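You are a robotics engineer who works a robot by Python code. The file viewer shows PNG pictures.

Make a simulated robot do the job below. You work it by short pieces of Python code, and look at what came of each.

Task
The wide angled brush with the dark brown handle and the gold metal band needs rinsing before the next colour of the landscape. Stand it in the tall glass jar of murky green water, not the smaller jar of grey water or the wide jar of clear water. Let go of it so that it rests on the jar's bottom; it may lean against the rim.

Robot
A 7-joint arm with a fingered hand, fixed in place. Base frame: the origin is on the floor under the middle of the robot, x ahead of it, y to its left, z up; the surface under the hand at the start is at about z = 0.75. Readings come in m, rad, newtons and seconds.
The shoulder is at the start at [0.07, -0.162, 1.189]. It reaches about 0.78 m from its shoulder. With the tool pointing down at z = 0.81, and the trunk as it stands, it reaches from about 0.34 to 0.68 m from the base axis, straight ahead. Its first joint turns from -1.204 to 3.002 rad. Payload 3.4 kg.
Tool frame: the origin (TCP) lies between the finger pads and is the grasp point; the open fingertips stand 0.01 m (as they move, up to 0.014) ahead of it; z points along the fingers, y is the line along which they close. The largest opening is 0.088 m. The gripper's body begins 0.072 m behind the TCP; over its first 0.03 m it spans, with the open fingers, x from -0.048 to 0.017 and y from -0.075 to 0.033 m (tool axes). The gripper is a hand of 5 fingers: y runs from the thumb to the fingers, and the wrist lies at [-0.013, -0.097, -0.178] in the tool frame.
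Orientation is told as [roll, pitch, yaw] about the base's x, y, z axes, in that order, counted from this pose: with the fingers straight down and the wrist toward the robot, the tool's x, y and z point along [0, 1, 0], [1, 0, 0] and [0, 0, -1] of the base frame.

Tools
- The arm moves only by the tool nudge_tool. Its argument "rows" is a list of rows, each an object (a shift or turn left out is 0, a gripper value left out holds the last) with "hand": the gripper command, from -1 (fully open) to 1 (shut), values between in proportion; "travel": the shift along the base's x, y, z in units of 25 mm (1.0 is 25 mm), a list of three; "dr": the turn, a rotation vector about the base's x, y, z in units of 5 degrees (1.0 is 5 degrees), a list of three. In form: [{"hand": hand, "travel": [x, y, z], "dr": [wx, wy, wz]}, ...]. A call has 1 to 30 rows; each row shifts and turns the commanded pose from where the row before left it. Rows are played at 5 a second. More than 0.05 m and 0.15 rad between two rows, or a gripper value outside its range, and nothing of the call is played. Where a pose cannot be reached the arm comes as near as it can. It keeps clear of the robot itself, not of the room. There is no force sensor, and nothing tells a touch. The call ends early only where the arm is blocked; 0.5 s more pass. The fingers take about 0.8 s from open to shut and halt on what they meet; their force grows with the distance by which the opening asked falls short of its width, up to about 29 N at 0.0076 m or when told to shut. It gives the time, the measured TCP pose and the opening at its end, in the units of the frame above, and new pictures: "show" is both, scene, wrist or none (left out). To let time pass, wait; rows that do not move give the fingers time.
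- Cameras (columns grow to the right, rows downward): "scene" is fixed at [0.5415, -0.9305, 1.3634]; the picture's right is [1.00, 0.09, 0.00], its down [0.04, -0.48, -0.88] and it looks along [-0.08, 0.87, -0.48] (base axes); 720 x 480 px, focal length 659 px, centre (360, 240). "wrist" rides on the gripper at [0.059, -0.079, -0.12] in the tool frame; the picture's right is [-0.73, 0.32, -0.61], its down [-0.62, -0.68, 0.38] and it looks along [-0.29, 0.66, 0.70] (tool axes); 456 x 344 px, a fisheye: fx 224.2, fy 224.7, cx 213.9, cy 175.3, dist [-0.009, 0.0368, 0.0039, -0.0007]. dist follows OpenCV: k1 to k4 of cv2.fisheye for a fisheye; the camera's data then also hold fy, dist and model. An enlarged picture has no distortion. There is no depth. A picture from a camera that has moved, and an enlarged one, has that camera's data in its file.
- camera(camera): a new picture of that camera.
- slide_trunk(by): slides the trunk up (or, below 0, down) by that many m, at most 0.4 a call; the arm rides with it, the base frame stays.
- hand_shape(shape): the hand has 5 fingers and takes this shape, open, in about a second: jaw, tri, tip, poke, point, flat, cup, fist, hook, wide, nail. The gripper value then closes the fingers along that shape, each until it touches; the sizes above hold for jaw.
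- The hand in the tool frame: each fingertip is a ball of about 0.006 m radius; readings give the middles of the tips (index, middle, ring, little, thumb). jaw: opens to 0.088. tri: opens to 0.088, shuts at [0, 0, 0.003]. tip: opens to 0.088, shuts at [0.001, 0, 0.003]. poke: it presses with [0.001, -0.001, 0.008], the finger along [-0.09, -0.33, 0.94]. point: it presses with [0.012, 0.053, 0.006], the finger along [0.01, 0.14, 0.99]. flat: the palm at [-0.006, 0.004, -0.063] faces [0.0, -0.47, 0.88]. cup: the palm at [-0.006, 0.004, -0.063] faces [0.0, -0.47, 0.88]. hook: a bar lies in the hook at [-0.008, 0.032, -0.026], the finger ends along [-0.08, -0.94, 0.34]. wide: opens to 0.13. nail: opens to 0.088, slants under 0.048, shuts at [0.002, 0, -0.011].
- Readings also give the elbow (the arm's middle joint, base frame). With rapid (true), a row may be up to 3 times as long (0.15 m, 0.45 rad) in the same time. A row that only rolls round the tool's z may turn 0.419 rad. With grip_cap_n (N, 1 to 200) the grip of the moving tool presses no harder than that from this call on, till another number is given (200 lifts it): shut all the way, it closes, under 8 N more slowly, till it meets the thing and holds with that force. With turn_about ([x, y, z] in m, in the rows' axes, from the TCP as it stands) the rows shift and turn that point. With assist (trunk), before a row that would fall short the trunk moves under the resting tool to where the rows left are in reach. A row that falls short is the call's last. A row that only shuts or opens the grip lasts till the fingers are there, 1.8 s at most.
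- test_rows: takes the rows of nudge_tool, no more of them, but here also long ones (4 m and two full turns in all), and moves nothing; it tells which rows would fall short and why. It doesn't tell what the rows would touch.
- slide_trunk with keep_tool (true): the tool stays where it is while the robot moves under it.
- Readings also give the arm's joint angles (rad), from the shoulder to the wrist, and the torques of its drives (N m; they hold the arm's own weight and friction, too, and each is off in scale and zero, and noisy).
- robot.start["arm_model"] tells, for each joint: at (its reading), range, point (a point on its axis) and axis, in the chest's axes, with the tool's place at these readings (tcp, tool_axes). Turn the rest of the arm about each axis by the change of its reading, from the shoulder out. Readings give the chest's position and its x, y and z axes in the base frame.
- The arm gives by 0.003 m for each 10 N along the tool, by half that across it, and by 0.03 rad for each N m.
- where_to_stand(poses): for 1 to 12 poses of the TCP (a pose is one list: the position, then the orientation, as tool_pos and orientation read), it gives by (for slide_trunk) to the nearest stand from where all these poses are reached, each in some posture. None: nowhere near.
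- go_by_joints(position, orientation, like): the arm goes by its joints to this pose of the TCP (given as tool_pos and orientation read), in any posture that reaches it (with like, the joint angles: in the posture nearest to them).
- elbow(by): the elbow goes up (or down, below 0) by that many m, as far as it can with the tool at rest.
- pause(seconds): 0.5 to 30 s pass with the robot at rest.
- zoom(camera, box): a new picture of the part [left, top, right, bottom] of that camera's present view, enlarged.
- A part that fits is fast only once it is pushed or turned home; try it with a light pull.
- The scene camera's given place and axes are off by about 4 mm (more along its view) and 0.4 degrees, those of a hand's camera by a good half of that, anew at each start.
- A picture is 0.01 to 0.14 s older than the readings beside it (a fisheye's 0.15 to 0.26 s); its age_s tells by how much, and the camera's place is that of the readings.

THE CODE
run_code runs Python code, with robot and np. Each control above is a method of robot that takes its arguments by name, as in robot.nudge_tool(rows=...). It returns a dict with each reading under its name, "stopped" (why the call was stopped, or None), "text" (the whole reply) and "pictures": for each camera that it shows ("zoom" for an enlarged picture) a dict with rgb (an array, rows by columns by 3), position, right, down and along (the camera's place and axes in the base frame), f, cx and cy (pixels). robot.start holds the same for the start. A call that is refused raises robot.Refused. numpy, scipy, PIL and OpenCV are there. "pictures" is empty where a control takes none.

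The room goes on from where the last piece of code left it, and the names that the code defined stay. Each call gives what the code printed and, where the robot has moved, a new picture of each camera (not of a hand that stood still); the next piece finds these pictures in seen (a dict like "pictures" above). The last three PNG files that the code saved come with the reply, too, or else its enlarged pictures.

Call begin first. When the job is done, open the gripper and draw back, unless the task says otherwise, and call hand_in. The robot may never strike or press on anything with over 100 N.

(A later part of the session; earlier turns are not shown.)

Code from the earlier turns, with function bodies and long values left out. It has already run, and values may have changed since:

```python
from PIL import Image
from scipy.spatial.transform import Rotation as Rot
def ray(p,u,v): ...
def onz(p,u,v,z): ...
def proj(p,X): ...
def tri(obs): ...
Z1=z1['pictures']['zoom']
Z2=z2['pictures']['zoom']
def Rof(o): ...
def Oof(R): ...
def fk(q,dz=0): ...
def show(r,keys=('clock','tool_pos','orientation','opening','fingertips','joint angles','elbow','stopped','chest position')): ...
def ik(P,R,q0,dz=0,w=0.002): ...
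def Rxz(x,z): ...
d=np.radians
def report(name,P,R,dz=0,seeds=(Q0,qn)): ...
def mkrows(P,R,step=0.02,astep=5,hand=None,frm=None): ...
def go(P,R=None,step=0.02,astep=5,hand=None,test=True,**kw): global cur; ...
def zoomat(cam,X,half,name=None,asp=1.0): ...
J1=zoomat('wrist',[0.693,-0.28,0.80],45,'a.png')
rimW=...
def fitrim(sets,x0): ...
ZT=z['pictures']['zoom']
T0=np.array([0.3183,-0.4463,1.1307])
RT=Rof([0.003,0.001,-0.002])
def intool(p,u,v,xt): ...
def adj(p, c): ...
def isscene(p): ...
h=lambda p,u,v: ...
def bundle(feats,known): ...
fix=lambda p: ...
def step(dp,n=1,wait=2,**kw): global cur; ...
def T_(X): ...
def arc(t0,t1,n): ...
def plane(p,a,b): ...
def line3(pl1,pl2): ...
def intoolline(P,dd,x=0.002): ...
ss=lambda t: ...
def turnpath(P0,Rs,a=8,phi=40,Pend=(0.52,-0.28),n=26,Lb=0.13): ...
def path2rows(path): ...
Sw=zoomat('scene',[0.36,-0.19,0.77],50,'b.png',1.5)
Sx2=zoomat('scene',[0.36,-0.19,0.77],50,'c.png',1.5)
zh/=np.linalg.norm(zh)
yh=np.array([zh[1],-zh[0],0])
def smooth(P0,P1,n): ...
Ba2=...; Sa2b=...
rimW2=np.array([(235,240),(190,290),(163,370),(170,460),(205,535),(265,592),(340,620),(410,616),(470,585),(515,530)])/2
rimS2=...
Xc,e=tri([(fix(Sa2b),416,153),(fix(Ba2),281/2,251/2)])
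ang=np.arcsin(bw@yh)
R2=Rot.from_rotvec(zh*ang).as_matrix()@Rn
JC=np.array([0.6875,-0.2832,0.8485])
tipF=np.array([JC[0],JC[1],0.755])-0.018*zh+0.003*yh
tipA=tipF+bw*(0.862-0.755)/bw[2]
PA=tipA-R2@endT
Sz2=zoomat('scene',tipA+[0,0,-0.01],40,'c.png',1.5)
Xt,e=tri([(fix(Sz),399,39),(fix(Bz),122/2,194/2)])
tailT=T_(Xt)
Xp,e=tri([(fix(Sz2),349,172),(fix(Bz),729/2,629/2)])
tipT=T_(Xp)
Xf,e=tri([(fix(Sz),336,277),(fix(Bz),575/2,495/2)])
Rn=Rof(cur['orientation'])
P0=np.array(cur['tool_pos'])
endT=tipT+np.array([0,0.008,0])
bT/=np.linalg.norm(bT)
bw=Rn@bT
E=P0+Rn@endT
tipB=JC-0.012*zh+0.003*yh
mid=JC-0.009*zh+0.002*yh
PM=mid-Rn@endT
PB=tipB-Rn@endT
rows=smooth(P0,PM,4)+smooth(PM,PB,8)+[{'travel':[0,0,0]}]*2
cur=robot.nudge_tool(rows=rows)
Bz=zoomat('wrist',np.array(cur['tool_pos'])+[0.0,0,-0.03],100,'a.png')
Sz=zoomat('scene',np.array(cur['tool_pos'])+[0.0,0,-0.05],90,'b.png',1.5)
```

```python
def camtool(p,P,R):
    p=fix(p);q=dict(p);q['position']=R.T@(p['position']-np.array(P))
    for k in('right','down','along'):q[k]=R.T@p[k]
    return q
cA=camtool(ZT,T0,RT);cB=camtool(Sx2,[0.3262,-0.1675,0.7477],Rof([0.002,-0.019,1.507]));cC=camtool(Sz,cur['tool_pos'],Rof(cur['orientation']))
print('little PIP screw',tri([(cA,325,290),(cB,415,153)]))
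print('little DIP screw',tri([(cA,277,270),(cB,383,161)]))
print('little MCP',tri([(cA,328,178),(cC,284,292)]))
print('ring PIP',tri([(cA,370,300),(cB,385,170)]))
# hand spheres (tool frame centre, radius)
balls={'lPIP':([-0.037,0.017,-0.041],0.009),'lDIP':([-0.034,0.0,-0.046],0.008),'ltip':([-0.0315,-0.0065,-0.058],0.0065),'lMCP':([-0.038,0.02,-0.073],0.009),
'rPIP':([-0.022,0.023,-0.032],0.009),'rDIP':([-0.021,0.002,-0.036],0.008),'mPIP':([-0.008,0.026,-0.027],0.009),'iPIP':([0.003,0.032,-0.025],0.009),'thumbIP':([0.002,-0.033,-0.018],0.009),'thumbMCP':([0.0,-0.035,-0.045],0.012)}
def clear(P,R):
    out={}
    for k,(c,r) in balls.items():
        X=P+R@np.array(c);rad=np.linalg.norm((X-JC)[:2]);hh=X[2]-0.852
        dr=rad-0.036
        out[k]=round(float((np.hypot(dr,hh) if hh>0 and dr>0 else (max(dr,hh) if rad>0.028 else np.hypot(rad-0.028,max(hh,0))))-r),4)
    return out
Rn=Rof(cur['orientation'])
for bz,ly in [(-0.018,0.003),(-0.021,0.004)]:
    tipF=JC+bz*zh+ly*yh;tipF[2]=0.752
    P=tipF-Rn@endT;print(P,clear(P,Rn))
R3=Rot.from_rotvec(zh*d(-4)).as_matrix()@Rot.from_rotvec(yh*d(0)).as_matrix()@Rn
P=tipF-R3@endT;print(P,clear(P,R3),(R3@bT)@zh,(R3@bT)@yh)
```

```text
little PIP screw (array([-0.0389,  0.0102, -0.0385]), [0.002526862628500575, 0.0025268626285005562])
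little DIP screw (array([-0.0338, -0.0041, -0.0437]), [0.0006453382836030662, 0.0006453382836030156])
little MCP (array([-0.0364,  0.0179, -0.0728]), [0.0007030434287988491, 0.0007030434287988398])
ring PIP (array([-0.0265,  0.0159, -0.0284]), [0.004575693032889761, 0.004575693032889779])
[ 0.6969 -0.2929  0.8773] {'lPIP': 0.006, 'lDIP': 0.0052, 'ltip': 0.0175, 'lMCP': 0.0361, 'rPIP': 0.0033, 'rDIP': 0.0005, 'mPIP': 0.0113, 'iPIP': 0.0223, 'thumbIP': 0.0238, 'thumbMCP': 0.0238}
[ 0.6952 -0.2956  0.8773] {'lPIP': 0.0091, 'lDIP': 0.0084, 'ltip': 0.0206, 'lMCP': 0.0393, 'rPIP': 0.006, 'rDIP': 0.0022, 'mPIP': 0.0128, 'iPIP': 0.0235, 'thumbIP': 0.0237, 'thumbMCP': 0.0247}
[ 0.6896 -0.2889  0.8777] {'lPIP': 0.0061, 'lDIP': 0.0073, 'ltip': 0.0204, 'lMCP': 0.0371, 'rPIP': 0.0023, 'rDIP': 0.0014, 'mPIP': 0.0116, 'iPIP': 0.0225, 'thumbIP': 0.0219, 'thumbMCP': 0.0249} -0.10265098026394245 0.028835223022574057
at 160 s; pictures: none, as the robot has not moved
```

```python
best=None
for sgn in (1,-1):
    R4=Rot.from_rotvec(yh*d(3.3)*sgn).as_matrix()@Rn
    if abs((R4@bT)@zh)<0.1: break
tipF=JC-0.020*zh+0.003*yh;tipF[2]=0.752
P=tipF-R4@endT;print(P,clear(P,R4),(R4@bT)@zh,(R4@bT)@yh)
Pm=P+[0,0,0.04]
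rows=mkrows(Pm,R4,0.004,1)+smooth(Pm,P+[0,0,0.013],6)+[{'travel':[0,0,0]}]*2
t=robot.test_rows(rows=rows+[{'travel':[0,0,-0.8]}])['text'];print(t)
cur=robot.nudge_tool(rows=rows);show(cur,('tool_pos','orientation','opening','fingertips','joint torques'))
Bz=zoomat('wrist',np.array(cur['tool_pos'])+[0.0,0,-0.03],100,'a.png')
Sz=zoomat('scene',np.array(cur['tool_pos'])+[0.0,0,-0.04],75,'b.png',1.5)
```

```text
[ 0.6898 -0.2988  0.8782] {'lPIP': 0.0123, 'lDIP': 0.0126, 'ltip': 0.0252, 'lMCP': 0.0429, 'rPIP': 0.0087, 'rDIP': 0.0049, 'mPIP': 0.0142, 'iPIP': 0.0245, 'thumbIP': 0.0236, 'thumbMCP': 0.0264} -0.04526852531146545 -0.040593838448414965
every row is in reach
fingertips at the last pose, as now bent (base frame): [[0.682, -0.307, 0.876], [0.651, -0.327, 0.867], [0.643, -0.329, 0.853], [0.638, -0.329, 0.844], [0.672, -0.295, 0.875]]
tool_pos [0.6889, -0.2988, 0.8909]
orientation [1.529, 0.12, -0.862]
opening 0.001
fingertips [[0.0042, 0.0017, -0.0109], [-0.0069, -0.0016, -0.0473], [-0.0208, -0.0034, -0.0542], [-0.0315, -0.0065, -0.0582], [0.0021, -0.0132, -0.0128]]
joint torques [10.76, 4.65, 3.39, 3.39, 0.01, 0.65, -0.03]
at 163 s; pictures: scene, wrist, a.png, b.png
```

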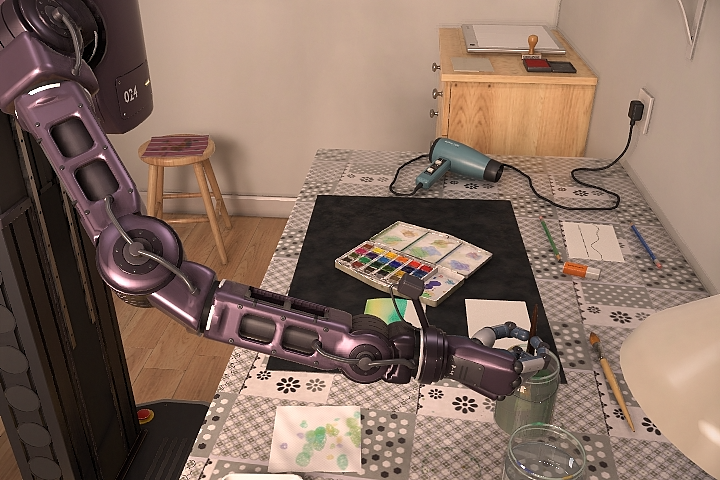

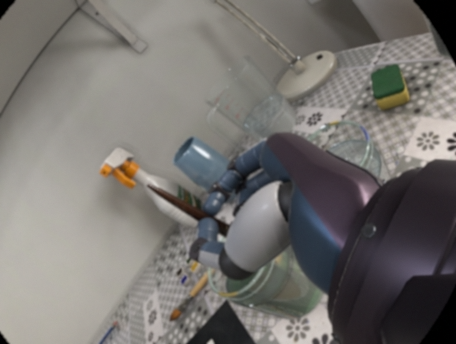

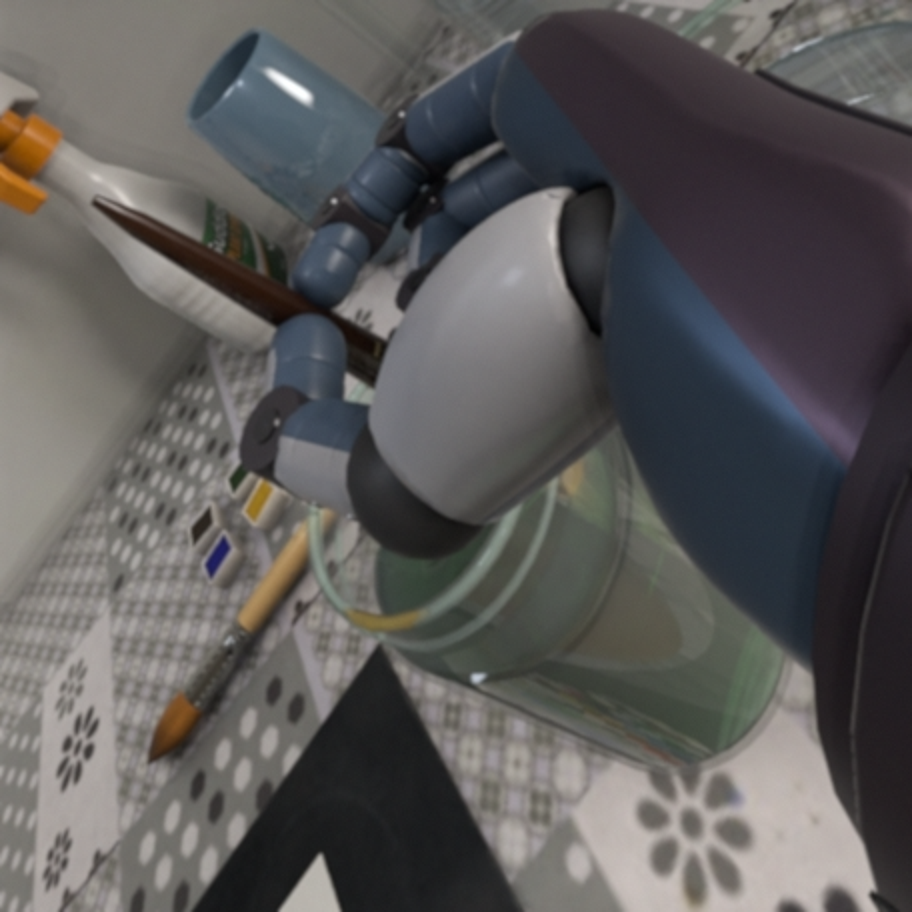

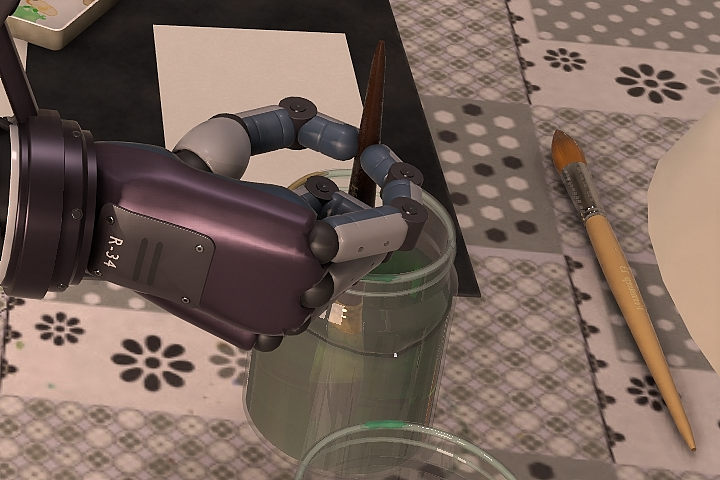

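```python
box=[505,290,565,370]
strip=[robot.zoom(camera='scene',box=box)['pictures']['zoom']['rgb']]
for i in range(4):
    step([0,0,-0.002],wait=2)
    strip.append(robot.zoom(camera='scene',box=box)['pictures']['zoom']['rgb'])
    if cur['joint torques'][5]<0.35: print('touch');break
print(strip[0].shape)
Image.fromarray(np.hstack(strip)).save('a.png')
Bz=zoomat('wrist',np.array(cur['tool_pos'])+[0.0,0,-0.03],100,'b.png')
```

```text
[ 0.6892 -0.297   0.8899] [ 87.61   6.88 -49.39] [10.18, 5.31, 3.21, 3.15, 0.05, 0.79, 0.01] [[0.0042, 0.0017, -0.0109], [-0.0069, -0.0016, -0.0473], [0.0021, -0.0132, -0.0128]] None
[ 0.6886 -0.297   0.8873] [ 87.61   6.88 -49.39] [10.75, 4.88, 3.2, 3.38, 0.05, 0.75, -0.04] [[0.0042, 0.0017, -0.0109], [-0.0069, -0.0016, -0.0473], [0.0021, -0.0132, -0.0128]] None
[ 0.6882 -0.2965  0.8855] [ 87.61   6.88 -49.39] [10.83, 4.91, 3.52, 3.66, 0.04, 0.66, -0.02] [[0.0042, 0.0017, -0.0109], [-0.0069, -0.0016, -0.0473], [0.0021, -0.0132, -0.0128]] None
[ 0.6883 -0.2971  0.8843] [ 87.61   6.88 -49.39] [10.72, 4.9, 3.27, 3.53, 0.06, 0.71, -0.06] [[0.0042, 0.0017, -0.0109], [-0.0069, -0.0016, -0.0473], [0.0021, -0.0132, -0.0128]] None
(480, 720, 3)
at 166 s; pictures: scene, wrist, b.png
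```

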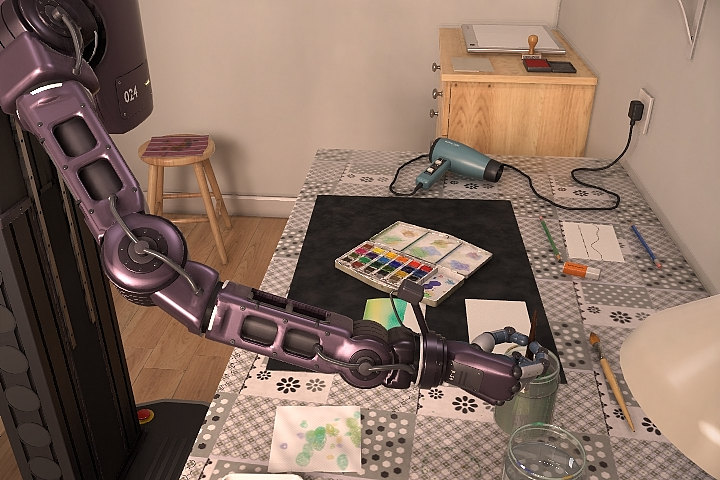

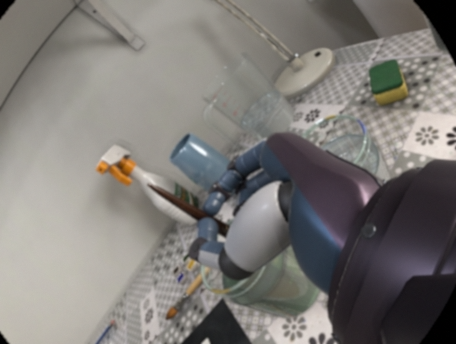

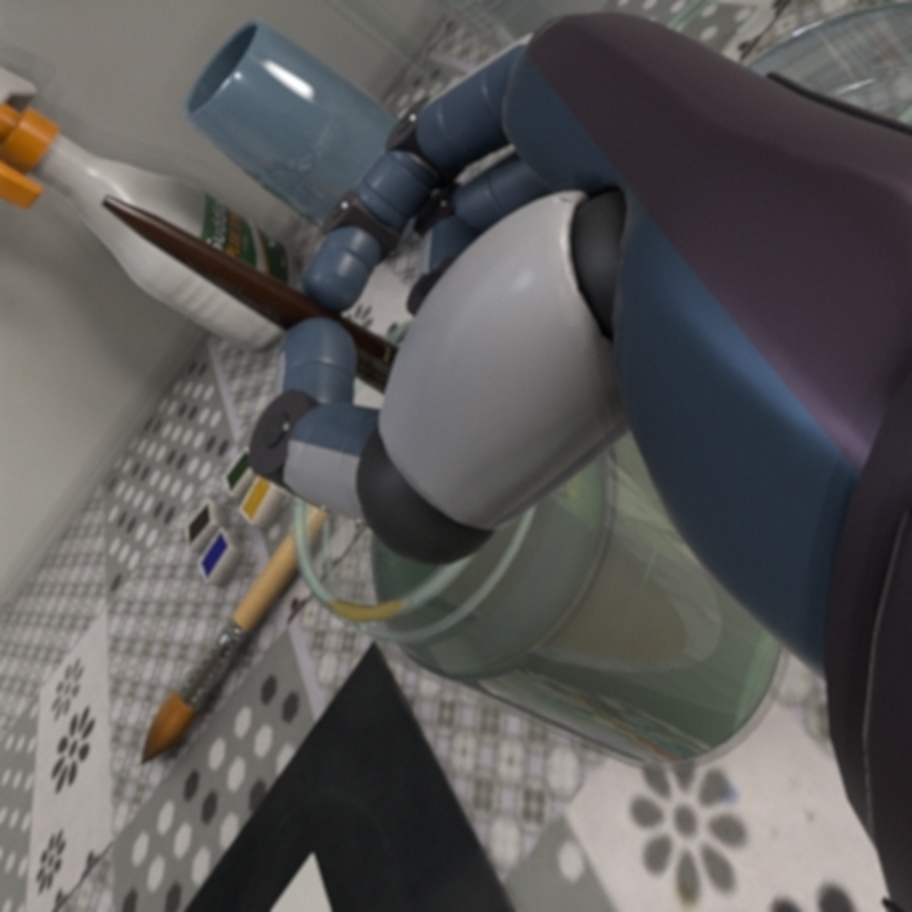

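```python
box=[480,295,600,375]
strip=[robot.zoom(camera='scene',box=box)['pictures']['zoom']['rgb'][:,200:500]]
for i in range(5):
    step([0,0,-0.0013],wait=2)
    strip.append(robot.zoom(camera='scene',box=box)['pictures']['zoom']['rgb'][:,200:500])
    if cur['joint torques'][5]<0.5: print('touch');break
Image.fromarray(np.hstack(strip)).save('a.png')
Bz=zoomat('wrist',np.array(cur['tool_pos'])+[0.0,0,-0.03],100,'b.png')
```

```text
[ 0.689  -0.2977  0.8821] [ 87.61   6.88 -49.39] [10.54, 5.21, 3.06, 3.35, 0.02, 0.74, -0.04] [[0.0042, 0.0017, -0.0109], [-0.0069, -0.0016, -0.0473], [0.0021, -0.0132, -0.0128]] None
[ 0.6886 -0.2979  0.8809] [ 87.61   6.88 -49.39] [10.51, 4.41, 3.66, 3.51, 0.03, 0.65, -0.02] [[0.0032, 0.0011, -0.0093], [-0.0069, -0.0016, -0.0473], [0.0035, -0.0131, -0.0113]] None
[ 0.6885 -0.2975  0.8801] [ 87.61   6.88 -49.39] [10.76, 4.91, 3.28, 3.46, 0.03, 0.73, 0.0] [[0.0032, 0.0011, -0.0093], [-0.0069, -0.0016, -0.0473], [0.0035, -0.0131, -0.0113]] None
[ 0.6888 -0.2981  0.8772] [ 87.61   6.88 -49.39] [10.51, 5.23, 2.96, 3.29, 0.04, 0.76, -0.01] [[0.0032, 0.0011, -0.0093], [-0.0069, -0.0016, -0.0473], [0.0035, -0.0131, -0.0113]] None
[ 0.689  -0.2976  0.8763] [ 87.49   6.88 -49.39] [10.74, 4.64, 2.86, 3.04, 0.03, 0.73, 0.05] [[0.0032, 0.0011, -0.0093], [-0.0069, -0.0016, -0.0473], [0.0035, -0.0131, -0.0113]] None
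at 170 s; pictures: scene, wrist, a.png, b.png
```

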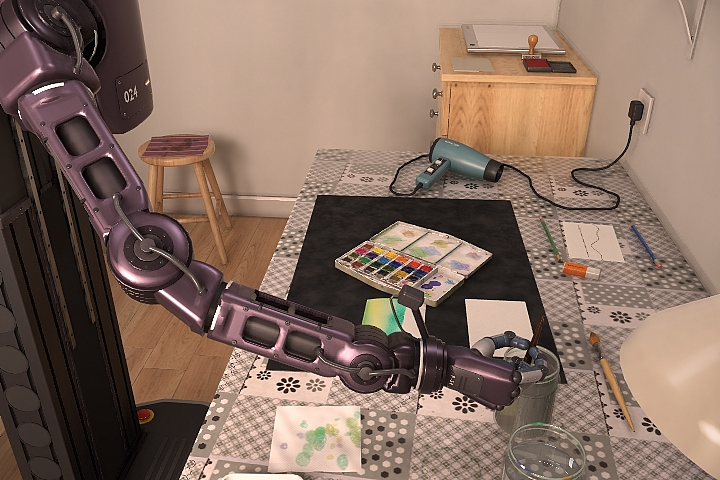

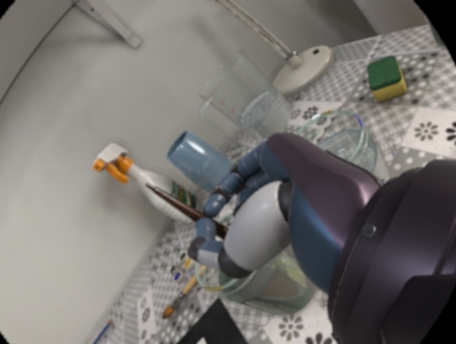

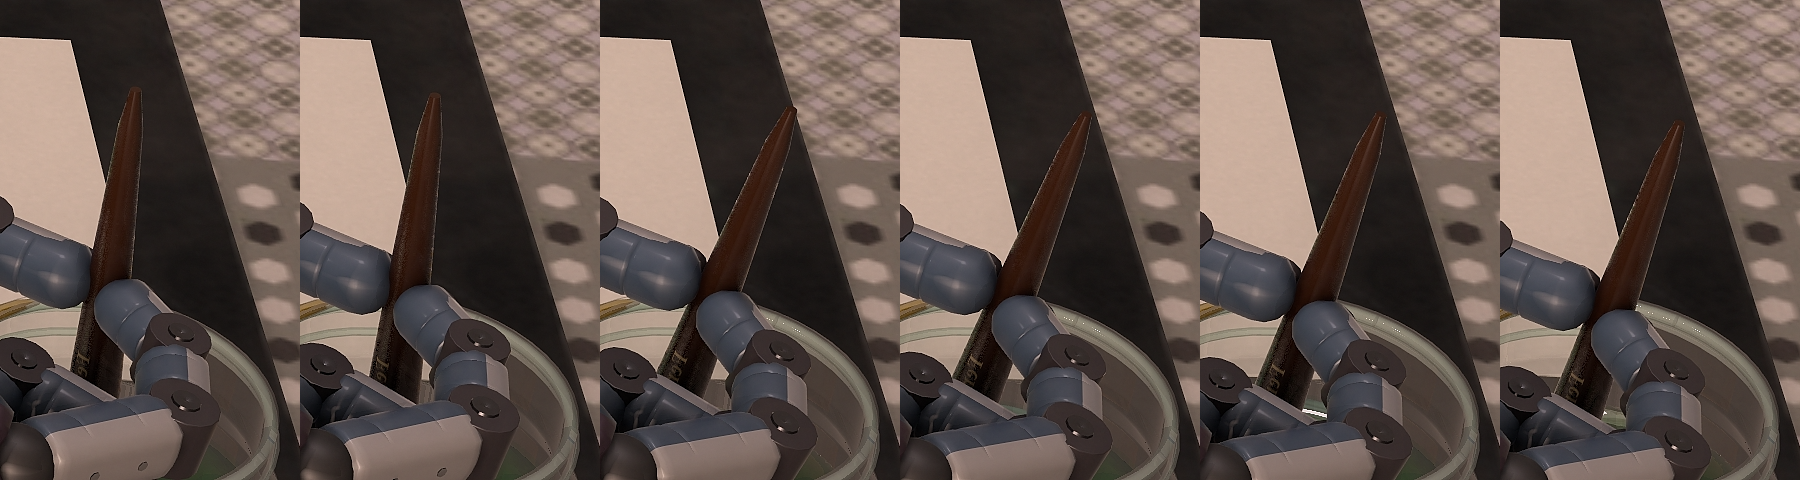

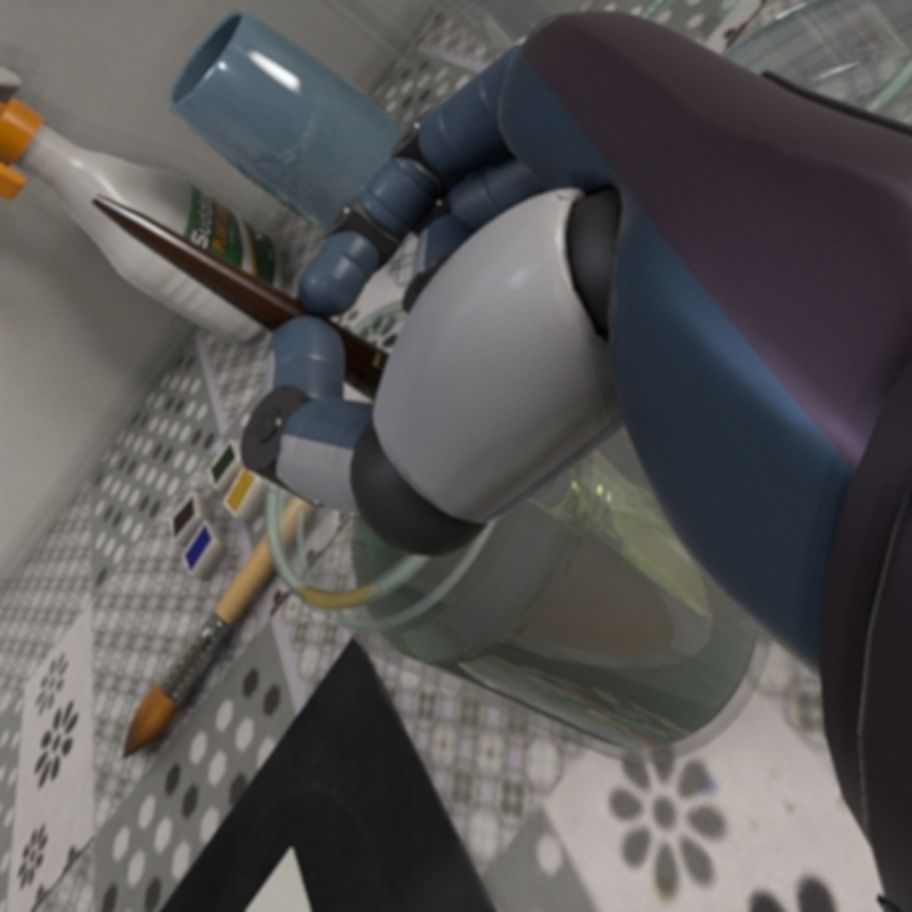

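```python
mv=(-0.003*zh+np.array([0,0,0.003]))/6/0.025
rows=[{'hand':float(h_),'travel':mv.tolist()} for h_ in np.linspace(0.92,0.6,6)]+[{'hand':float(h_)} for h_ in (0.52,0.44,0.36,0.3,0.3)]
cur=robot.nudge_tool(rows=rows)
cur=robot.pause(seconds=1);show(cur,('tool_pos','opening','fingertips','joint torques'))
Bz=zoomat('wrist',np.array(cur['tool_pos'])+[0.0,0,-0.03],100,'a.png')
Sz=zoomat('scene',np.array(cur['tool_pos'])+[0.0,0,-0.04],75,'b.png',1.5)
```

```text
tool_pos [0.6856, -0.3002, 0.8787]
opening 0.0311
fingertips [[0.0022, 0.0207, -0.0107], [-0.007, -0.0024, -0.0403], [-0.0207, -0.0066, -0.0468], [-0.0316, -0.0065, -0.052], [0.0024, -0.0226, -0.0122]]
joint torques [10.74, 5.12, 3.12, 3.42, 0.03, 0.72, 0.02]
at 175 s; pictures: scene, wrist, a.png, b.png
```

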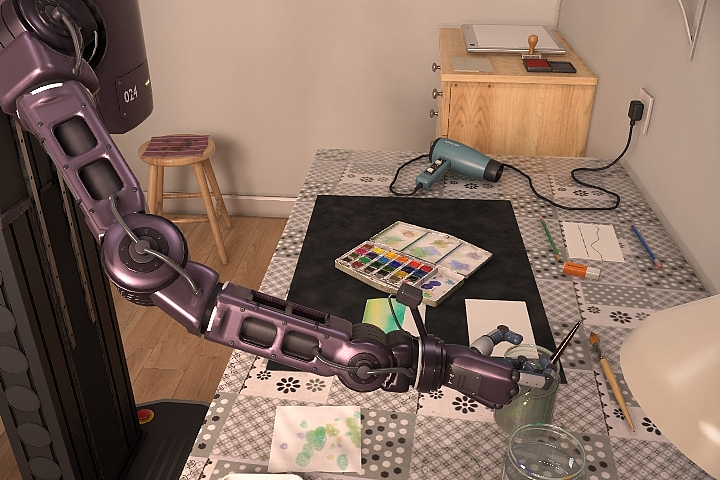

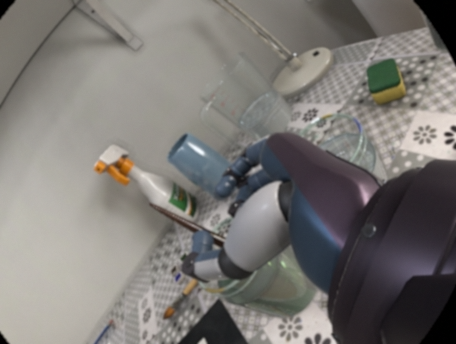

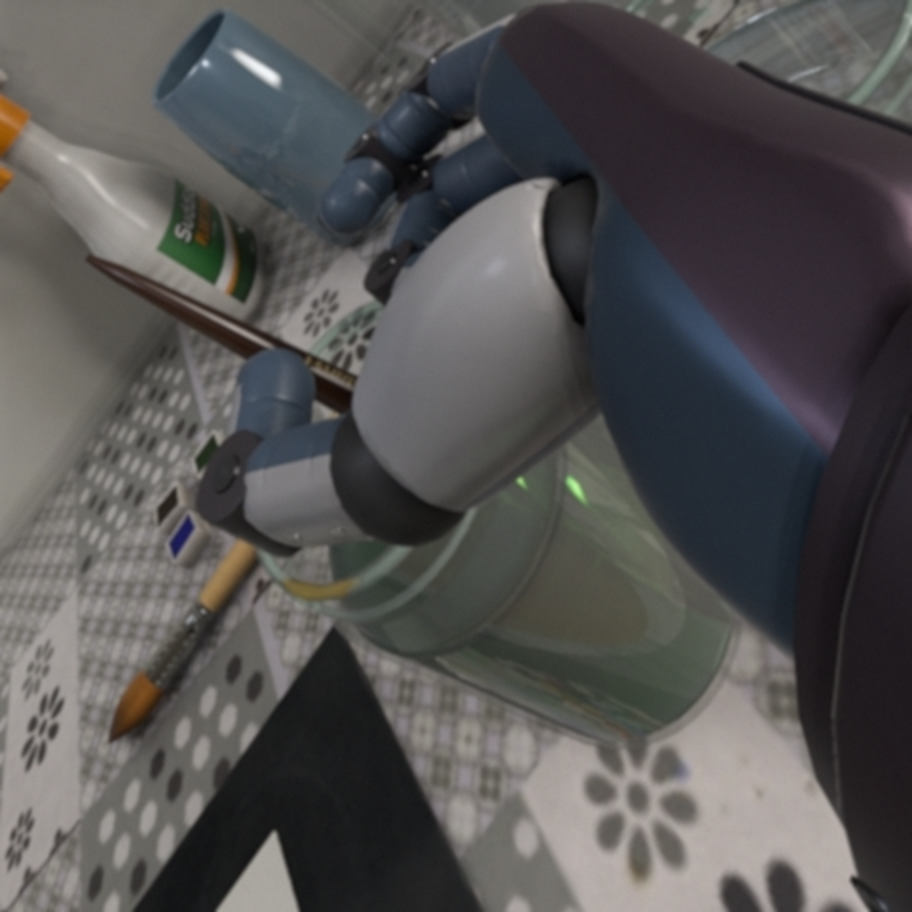

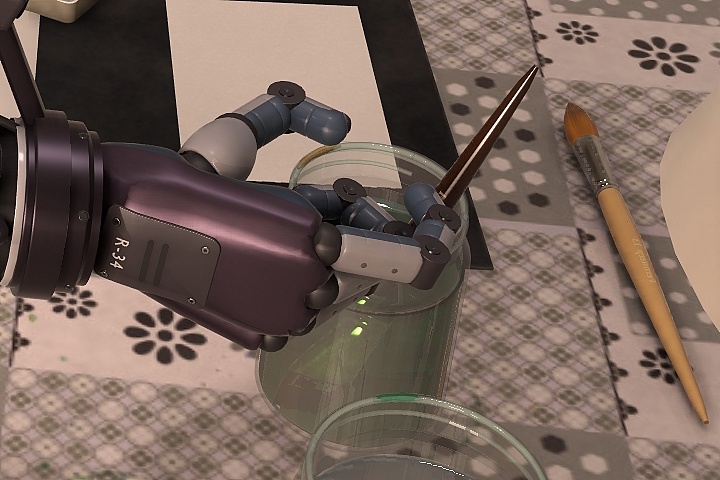

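```python
P0=np.array(cur['tool_pos'])
P1=P0-0.06*zh+[0,0,0.03];P2=P1+np.array([-0.07,0.02,0.07])
rows=smooth(P0,P1,10)+smooth(P1,P2,10)+[{'hand':-1.0}]
t=robot.test_rows(rows=rows)['text'];print(t)
cur=robot.nudge_tool(rows=rows)
cur=robot.pause(seconds=3);show(cur,('tool_pos','opening','stopped'))
Sf1=zoomat('scene',[0.70,-0.28,0.83],75,'a.png',1.5)
Bf1=zoomat('wrist',[0.70,-0.28,0.84],70,'b.png')
```

```text
every row is in reach
fingertips at the last pose, as now bent (base frame): [[0.576, -0.341, 0.98], [0.538, -0.341, 0.975], [0.529, -0.343, 0.962], [0.524, -0.345, 0.952], [0.548, -0.309, 0.985]]
tool_pos [0.5711, -0.3172, 0.9791]
opening 0.0822
stopped None
at 187 s; pictures: scene, wrist, a.png, b.png
```

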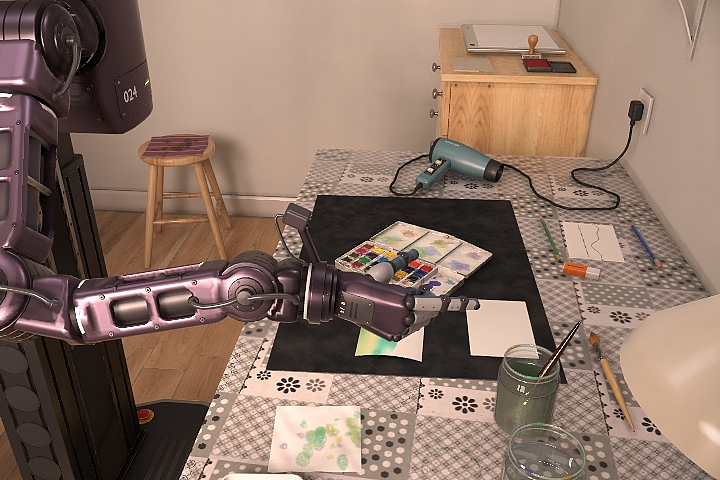

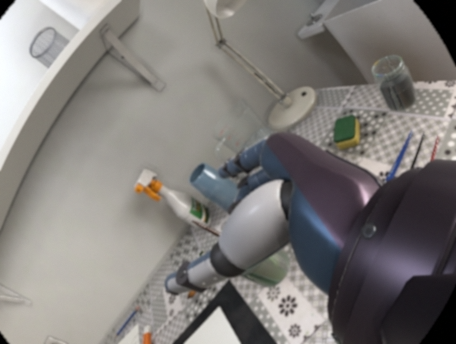

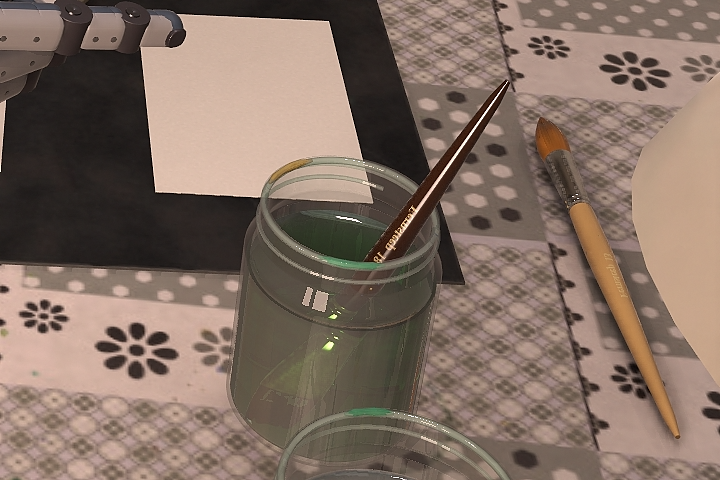

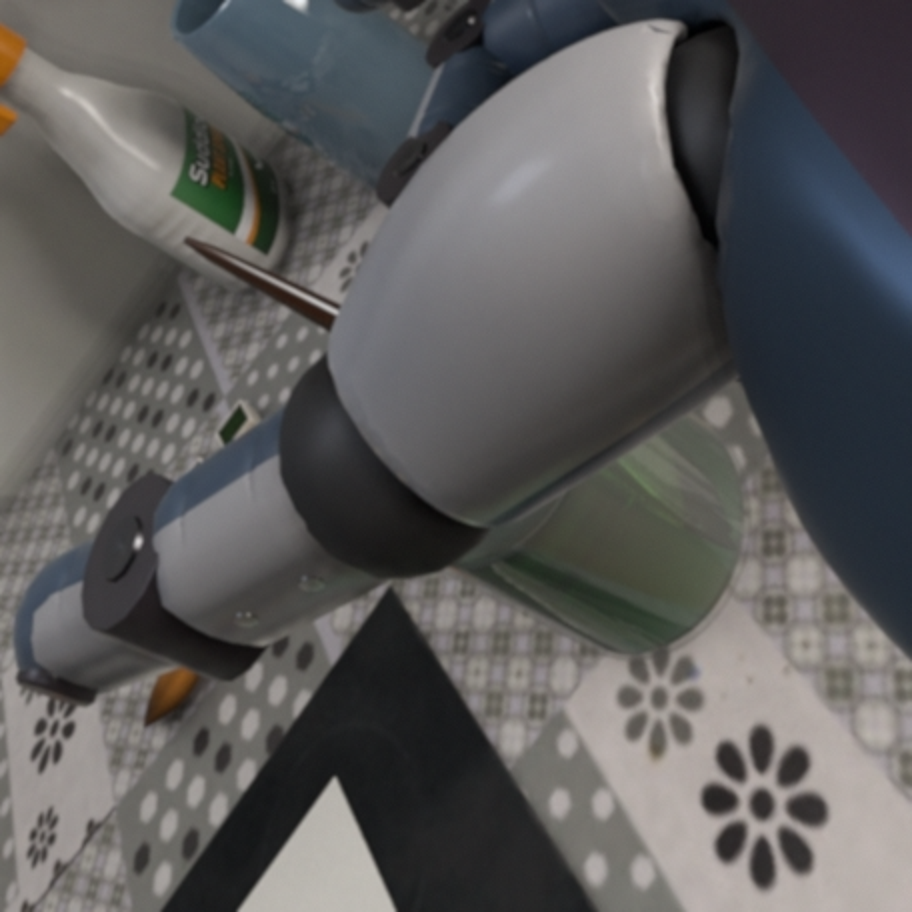

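```python
Xt,e=tri([(fix(Sf1),507,82),(fix(Bf1),186/2,242/2)]);print('tail',Xt,e)
P,dd=line3(plane(fix(Sf1),(507,82),(378,260)),plane(fix(Bf1),(93,121),(333/2,316/2)))
if dd[2]>0:dd=-dd
print('dir',dd,'tip',Xt+0.173*dd,'radial',np.linalg.norm((Xt+0.173*dd-JC)[:2]))
cur=robot.pause(seconds=3)
a=robot.zoom(camera='scene',box=[440,300,710,480])['pictures']['zoom']['rgb']
Image.fromarray(np.hstack([Z2['rgb'],a])).save('a.png')
print('mat corner before/after',onz(fix(Z1),50,254,0.751),onz(fix(Sw),292,346,0.751))
Sf2=zoomat('scene',[0.70,-0.28,0.83],75,'b.png',1.5)
```

```text
tail [ 0.7393 -0.2724  0.9046] [0.0007507518705821523, 0.000750751870582134]
dir [-0.4608 -0.179  -0.8693] tip [ 0.6596 -0.3034  0.7542] radial 0.034471212652982995
mat corner before/after [ 0.3391 -0.2202  0.751 ] [ 0.338 -0.214  0.751]
at 192 s; pictures: scene, wrist, a.png, b.png
```

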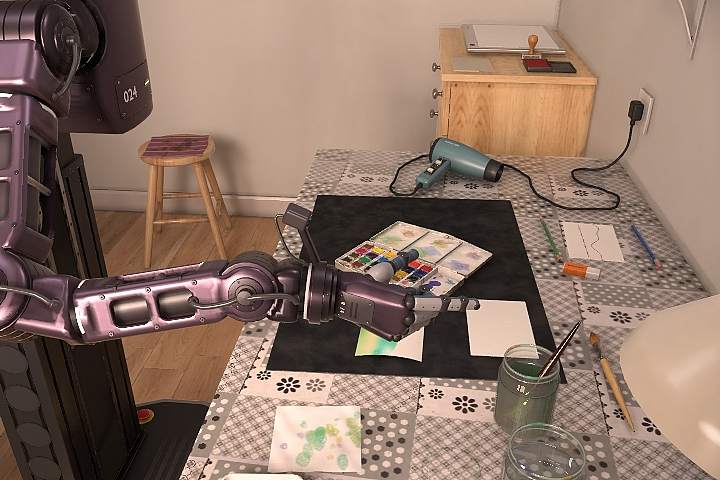

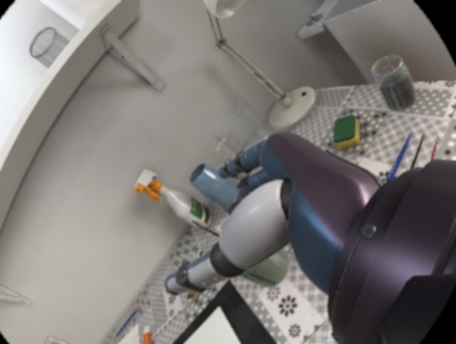

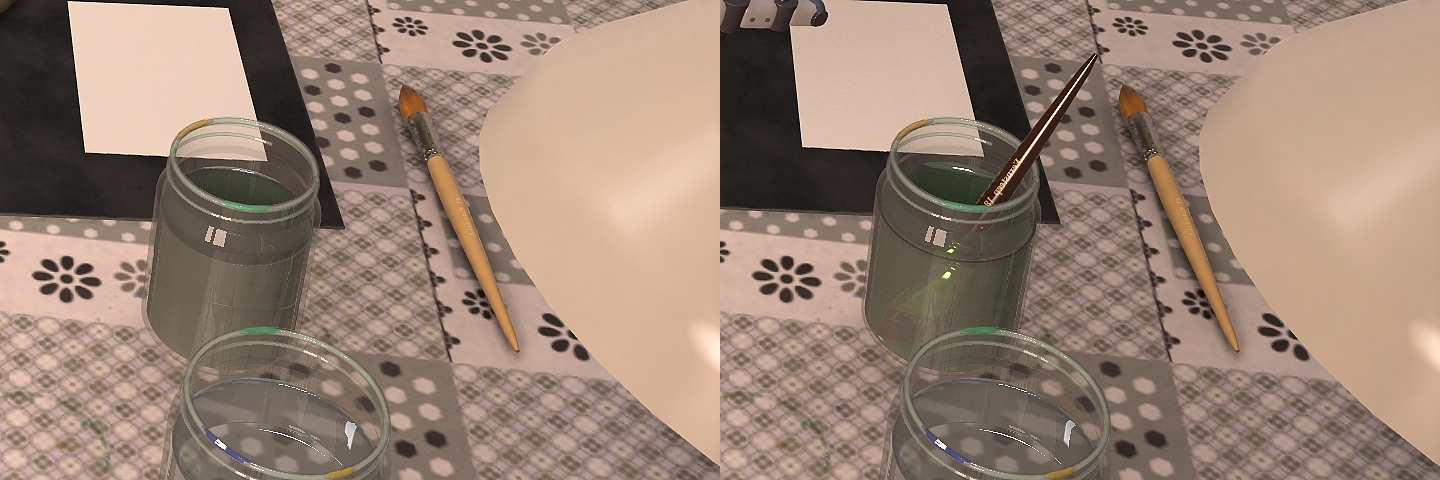

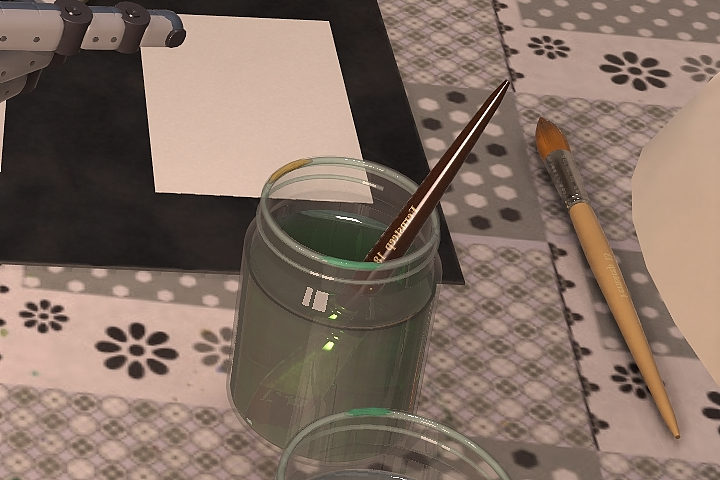

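Request:
hand_in()

```text
Handed in.
```

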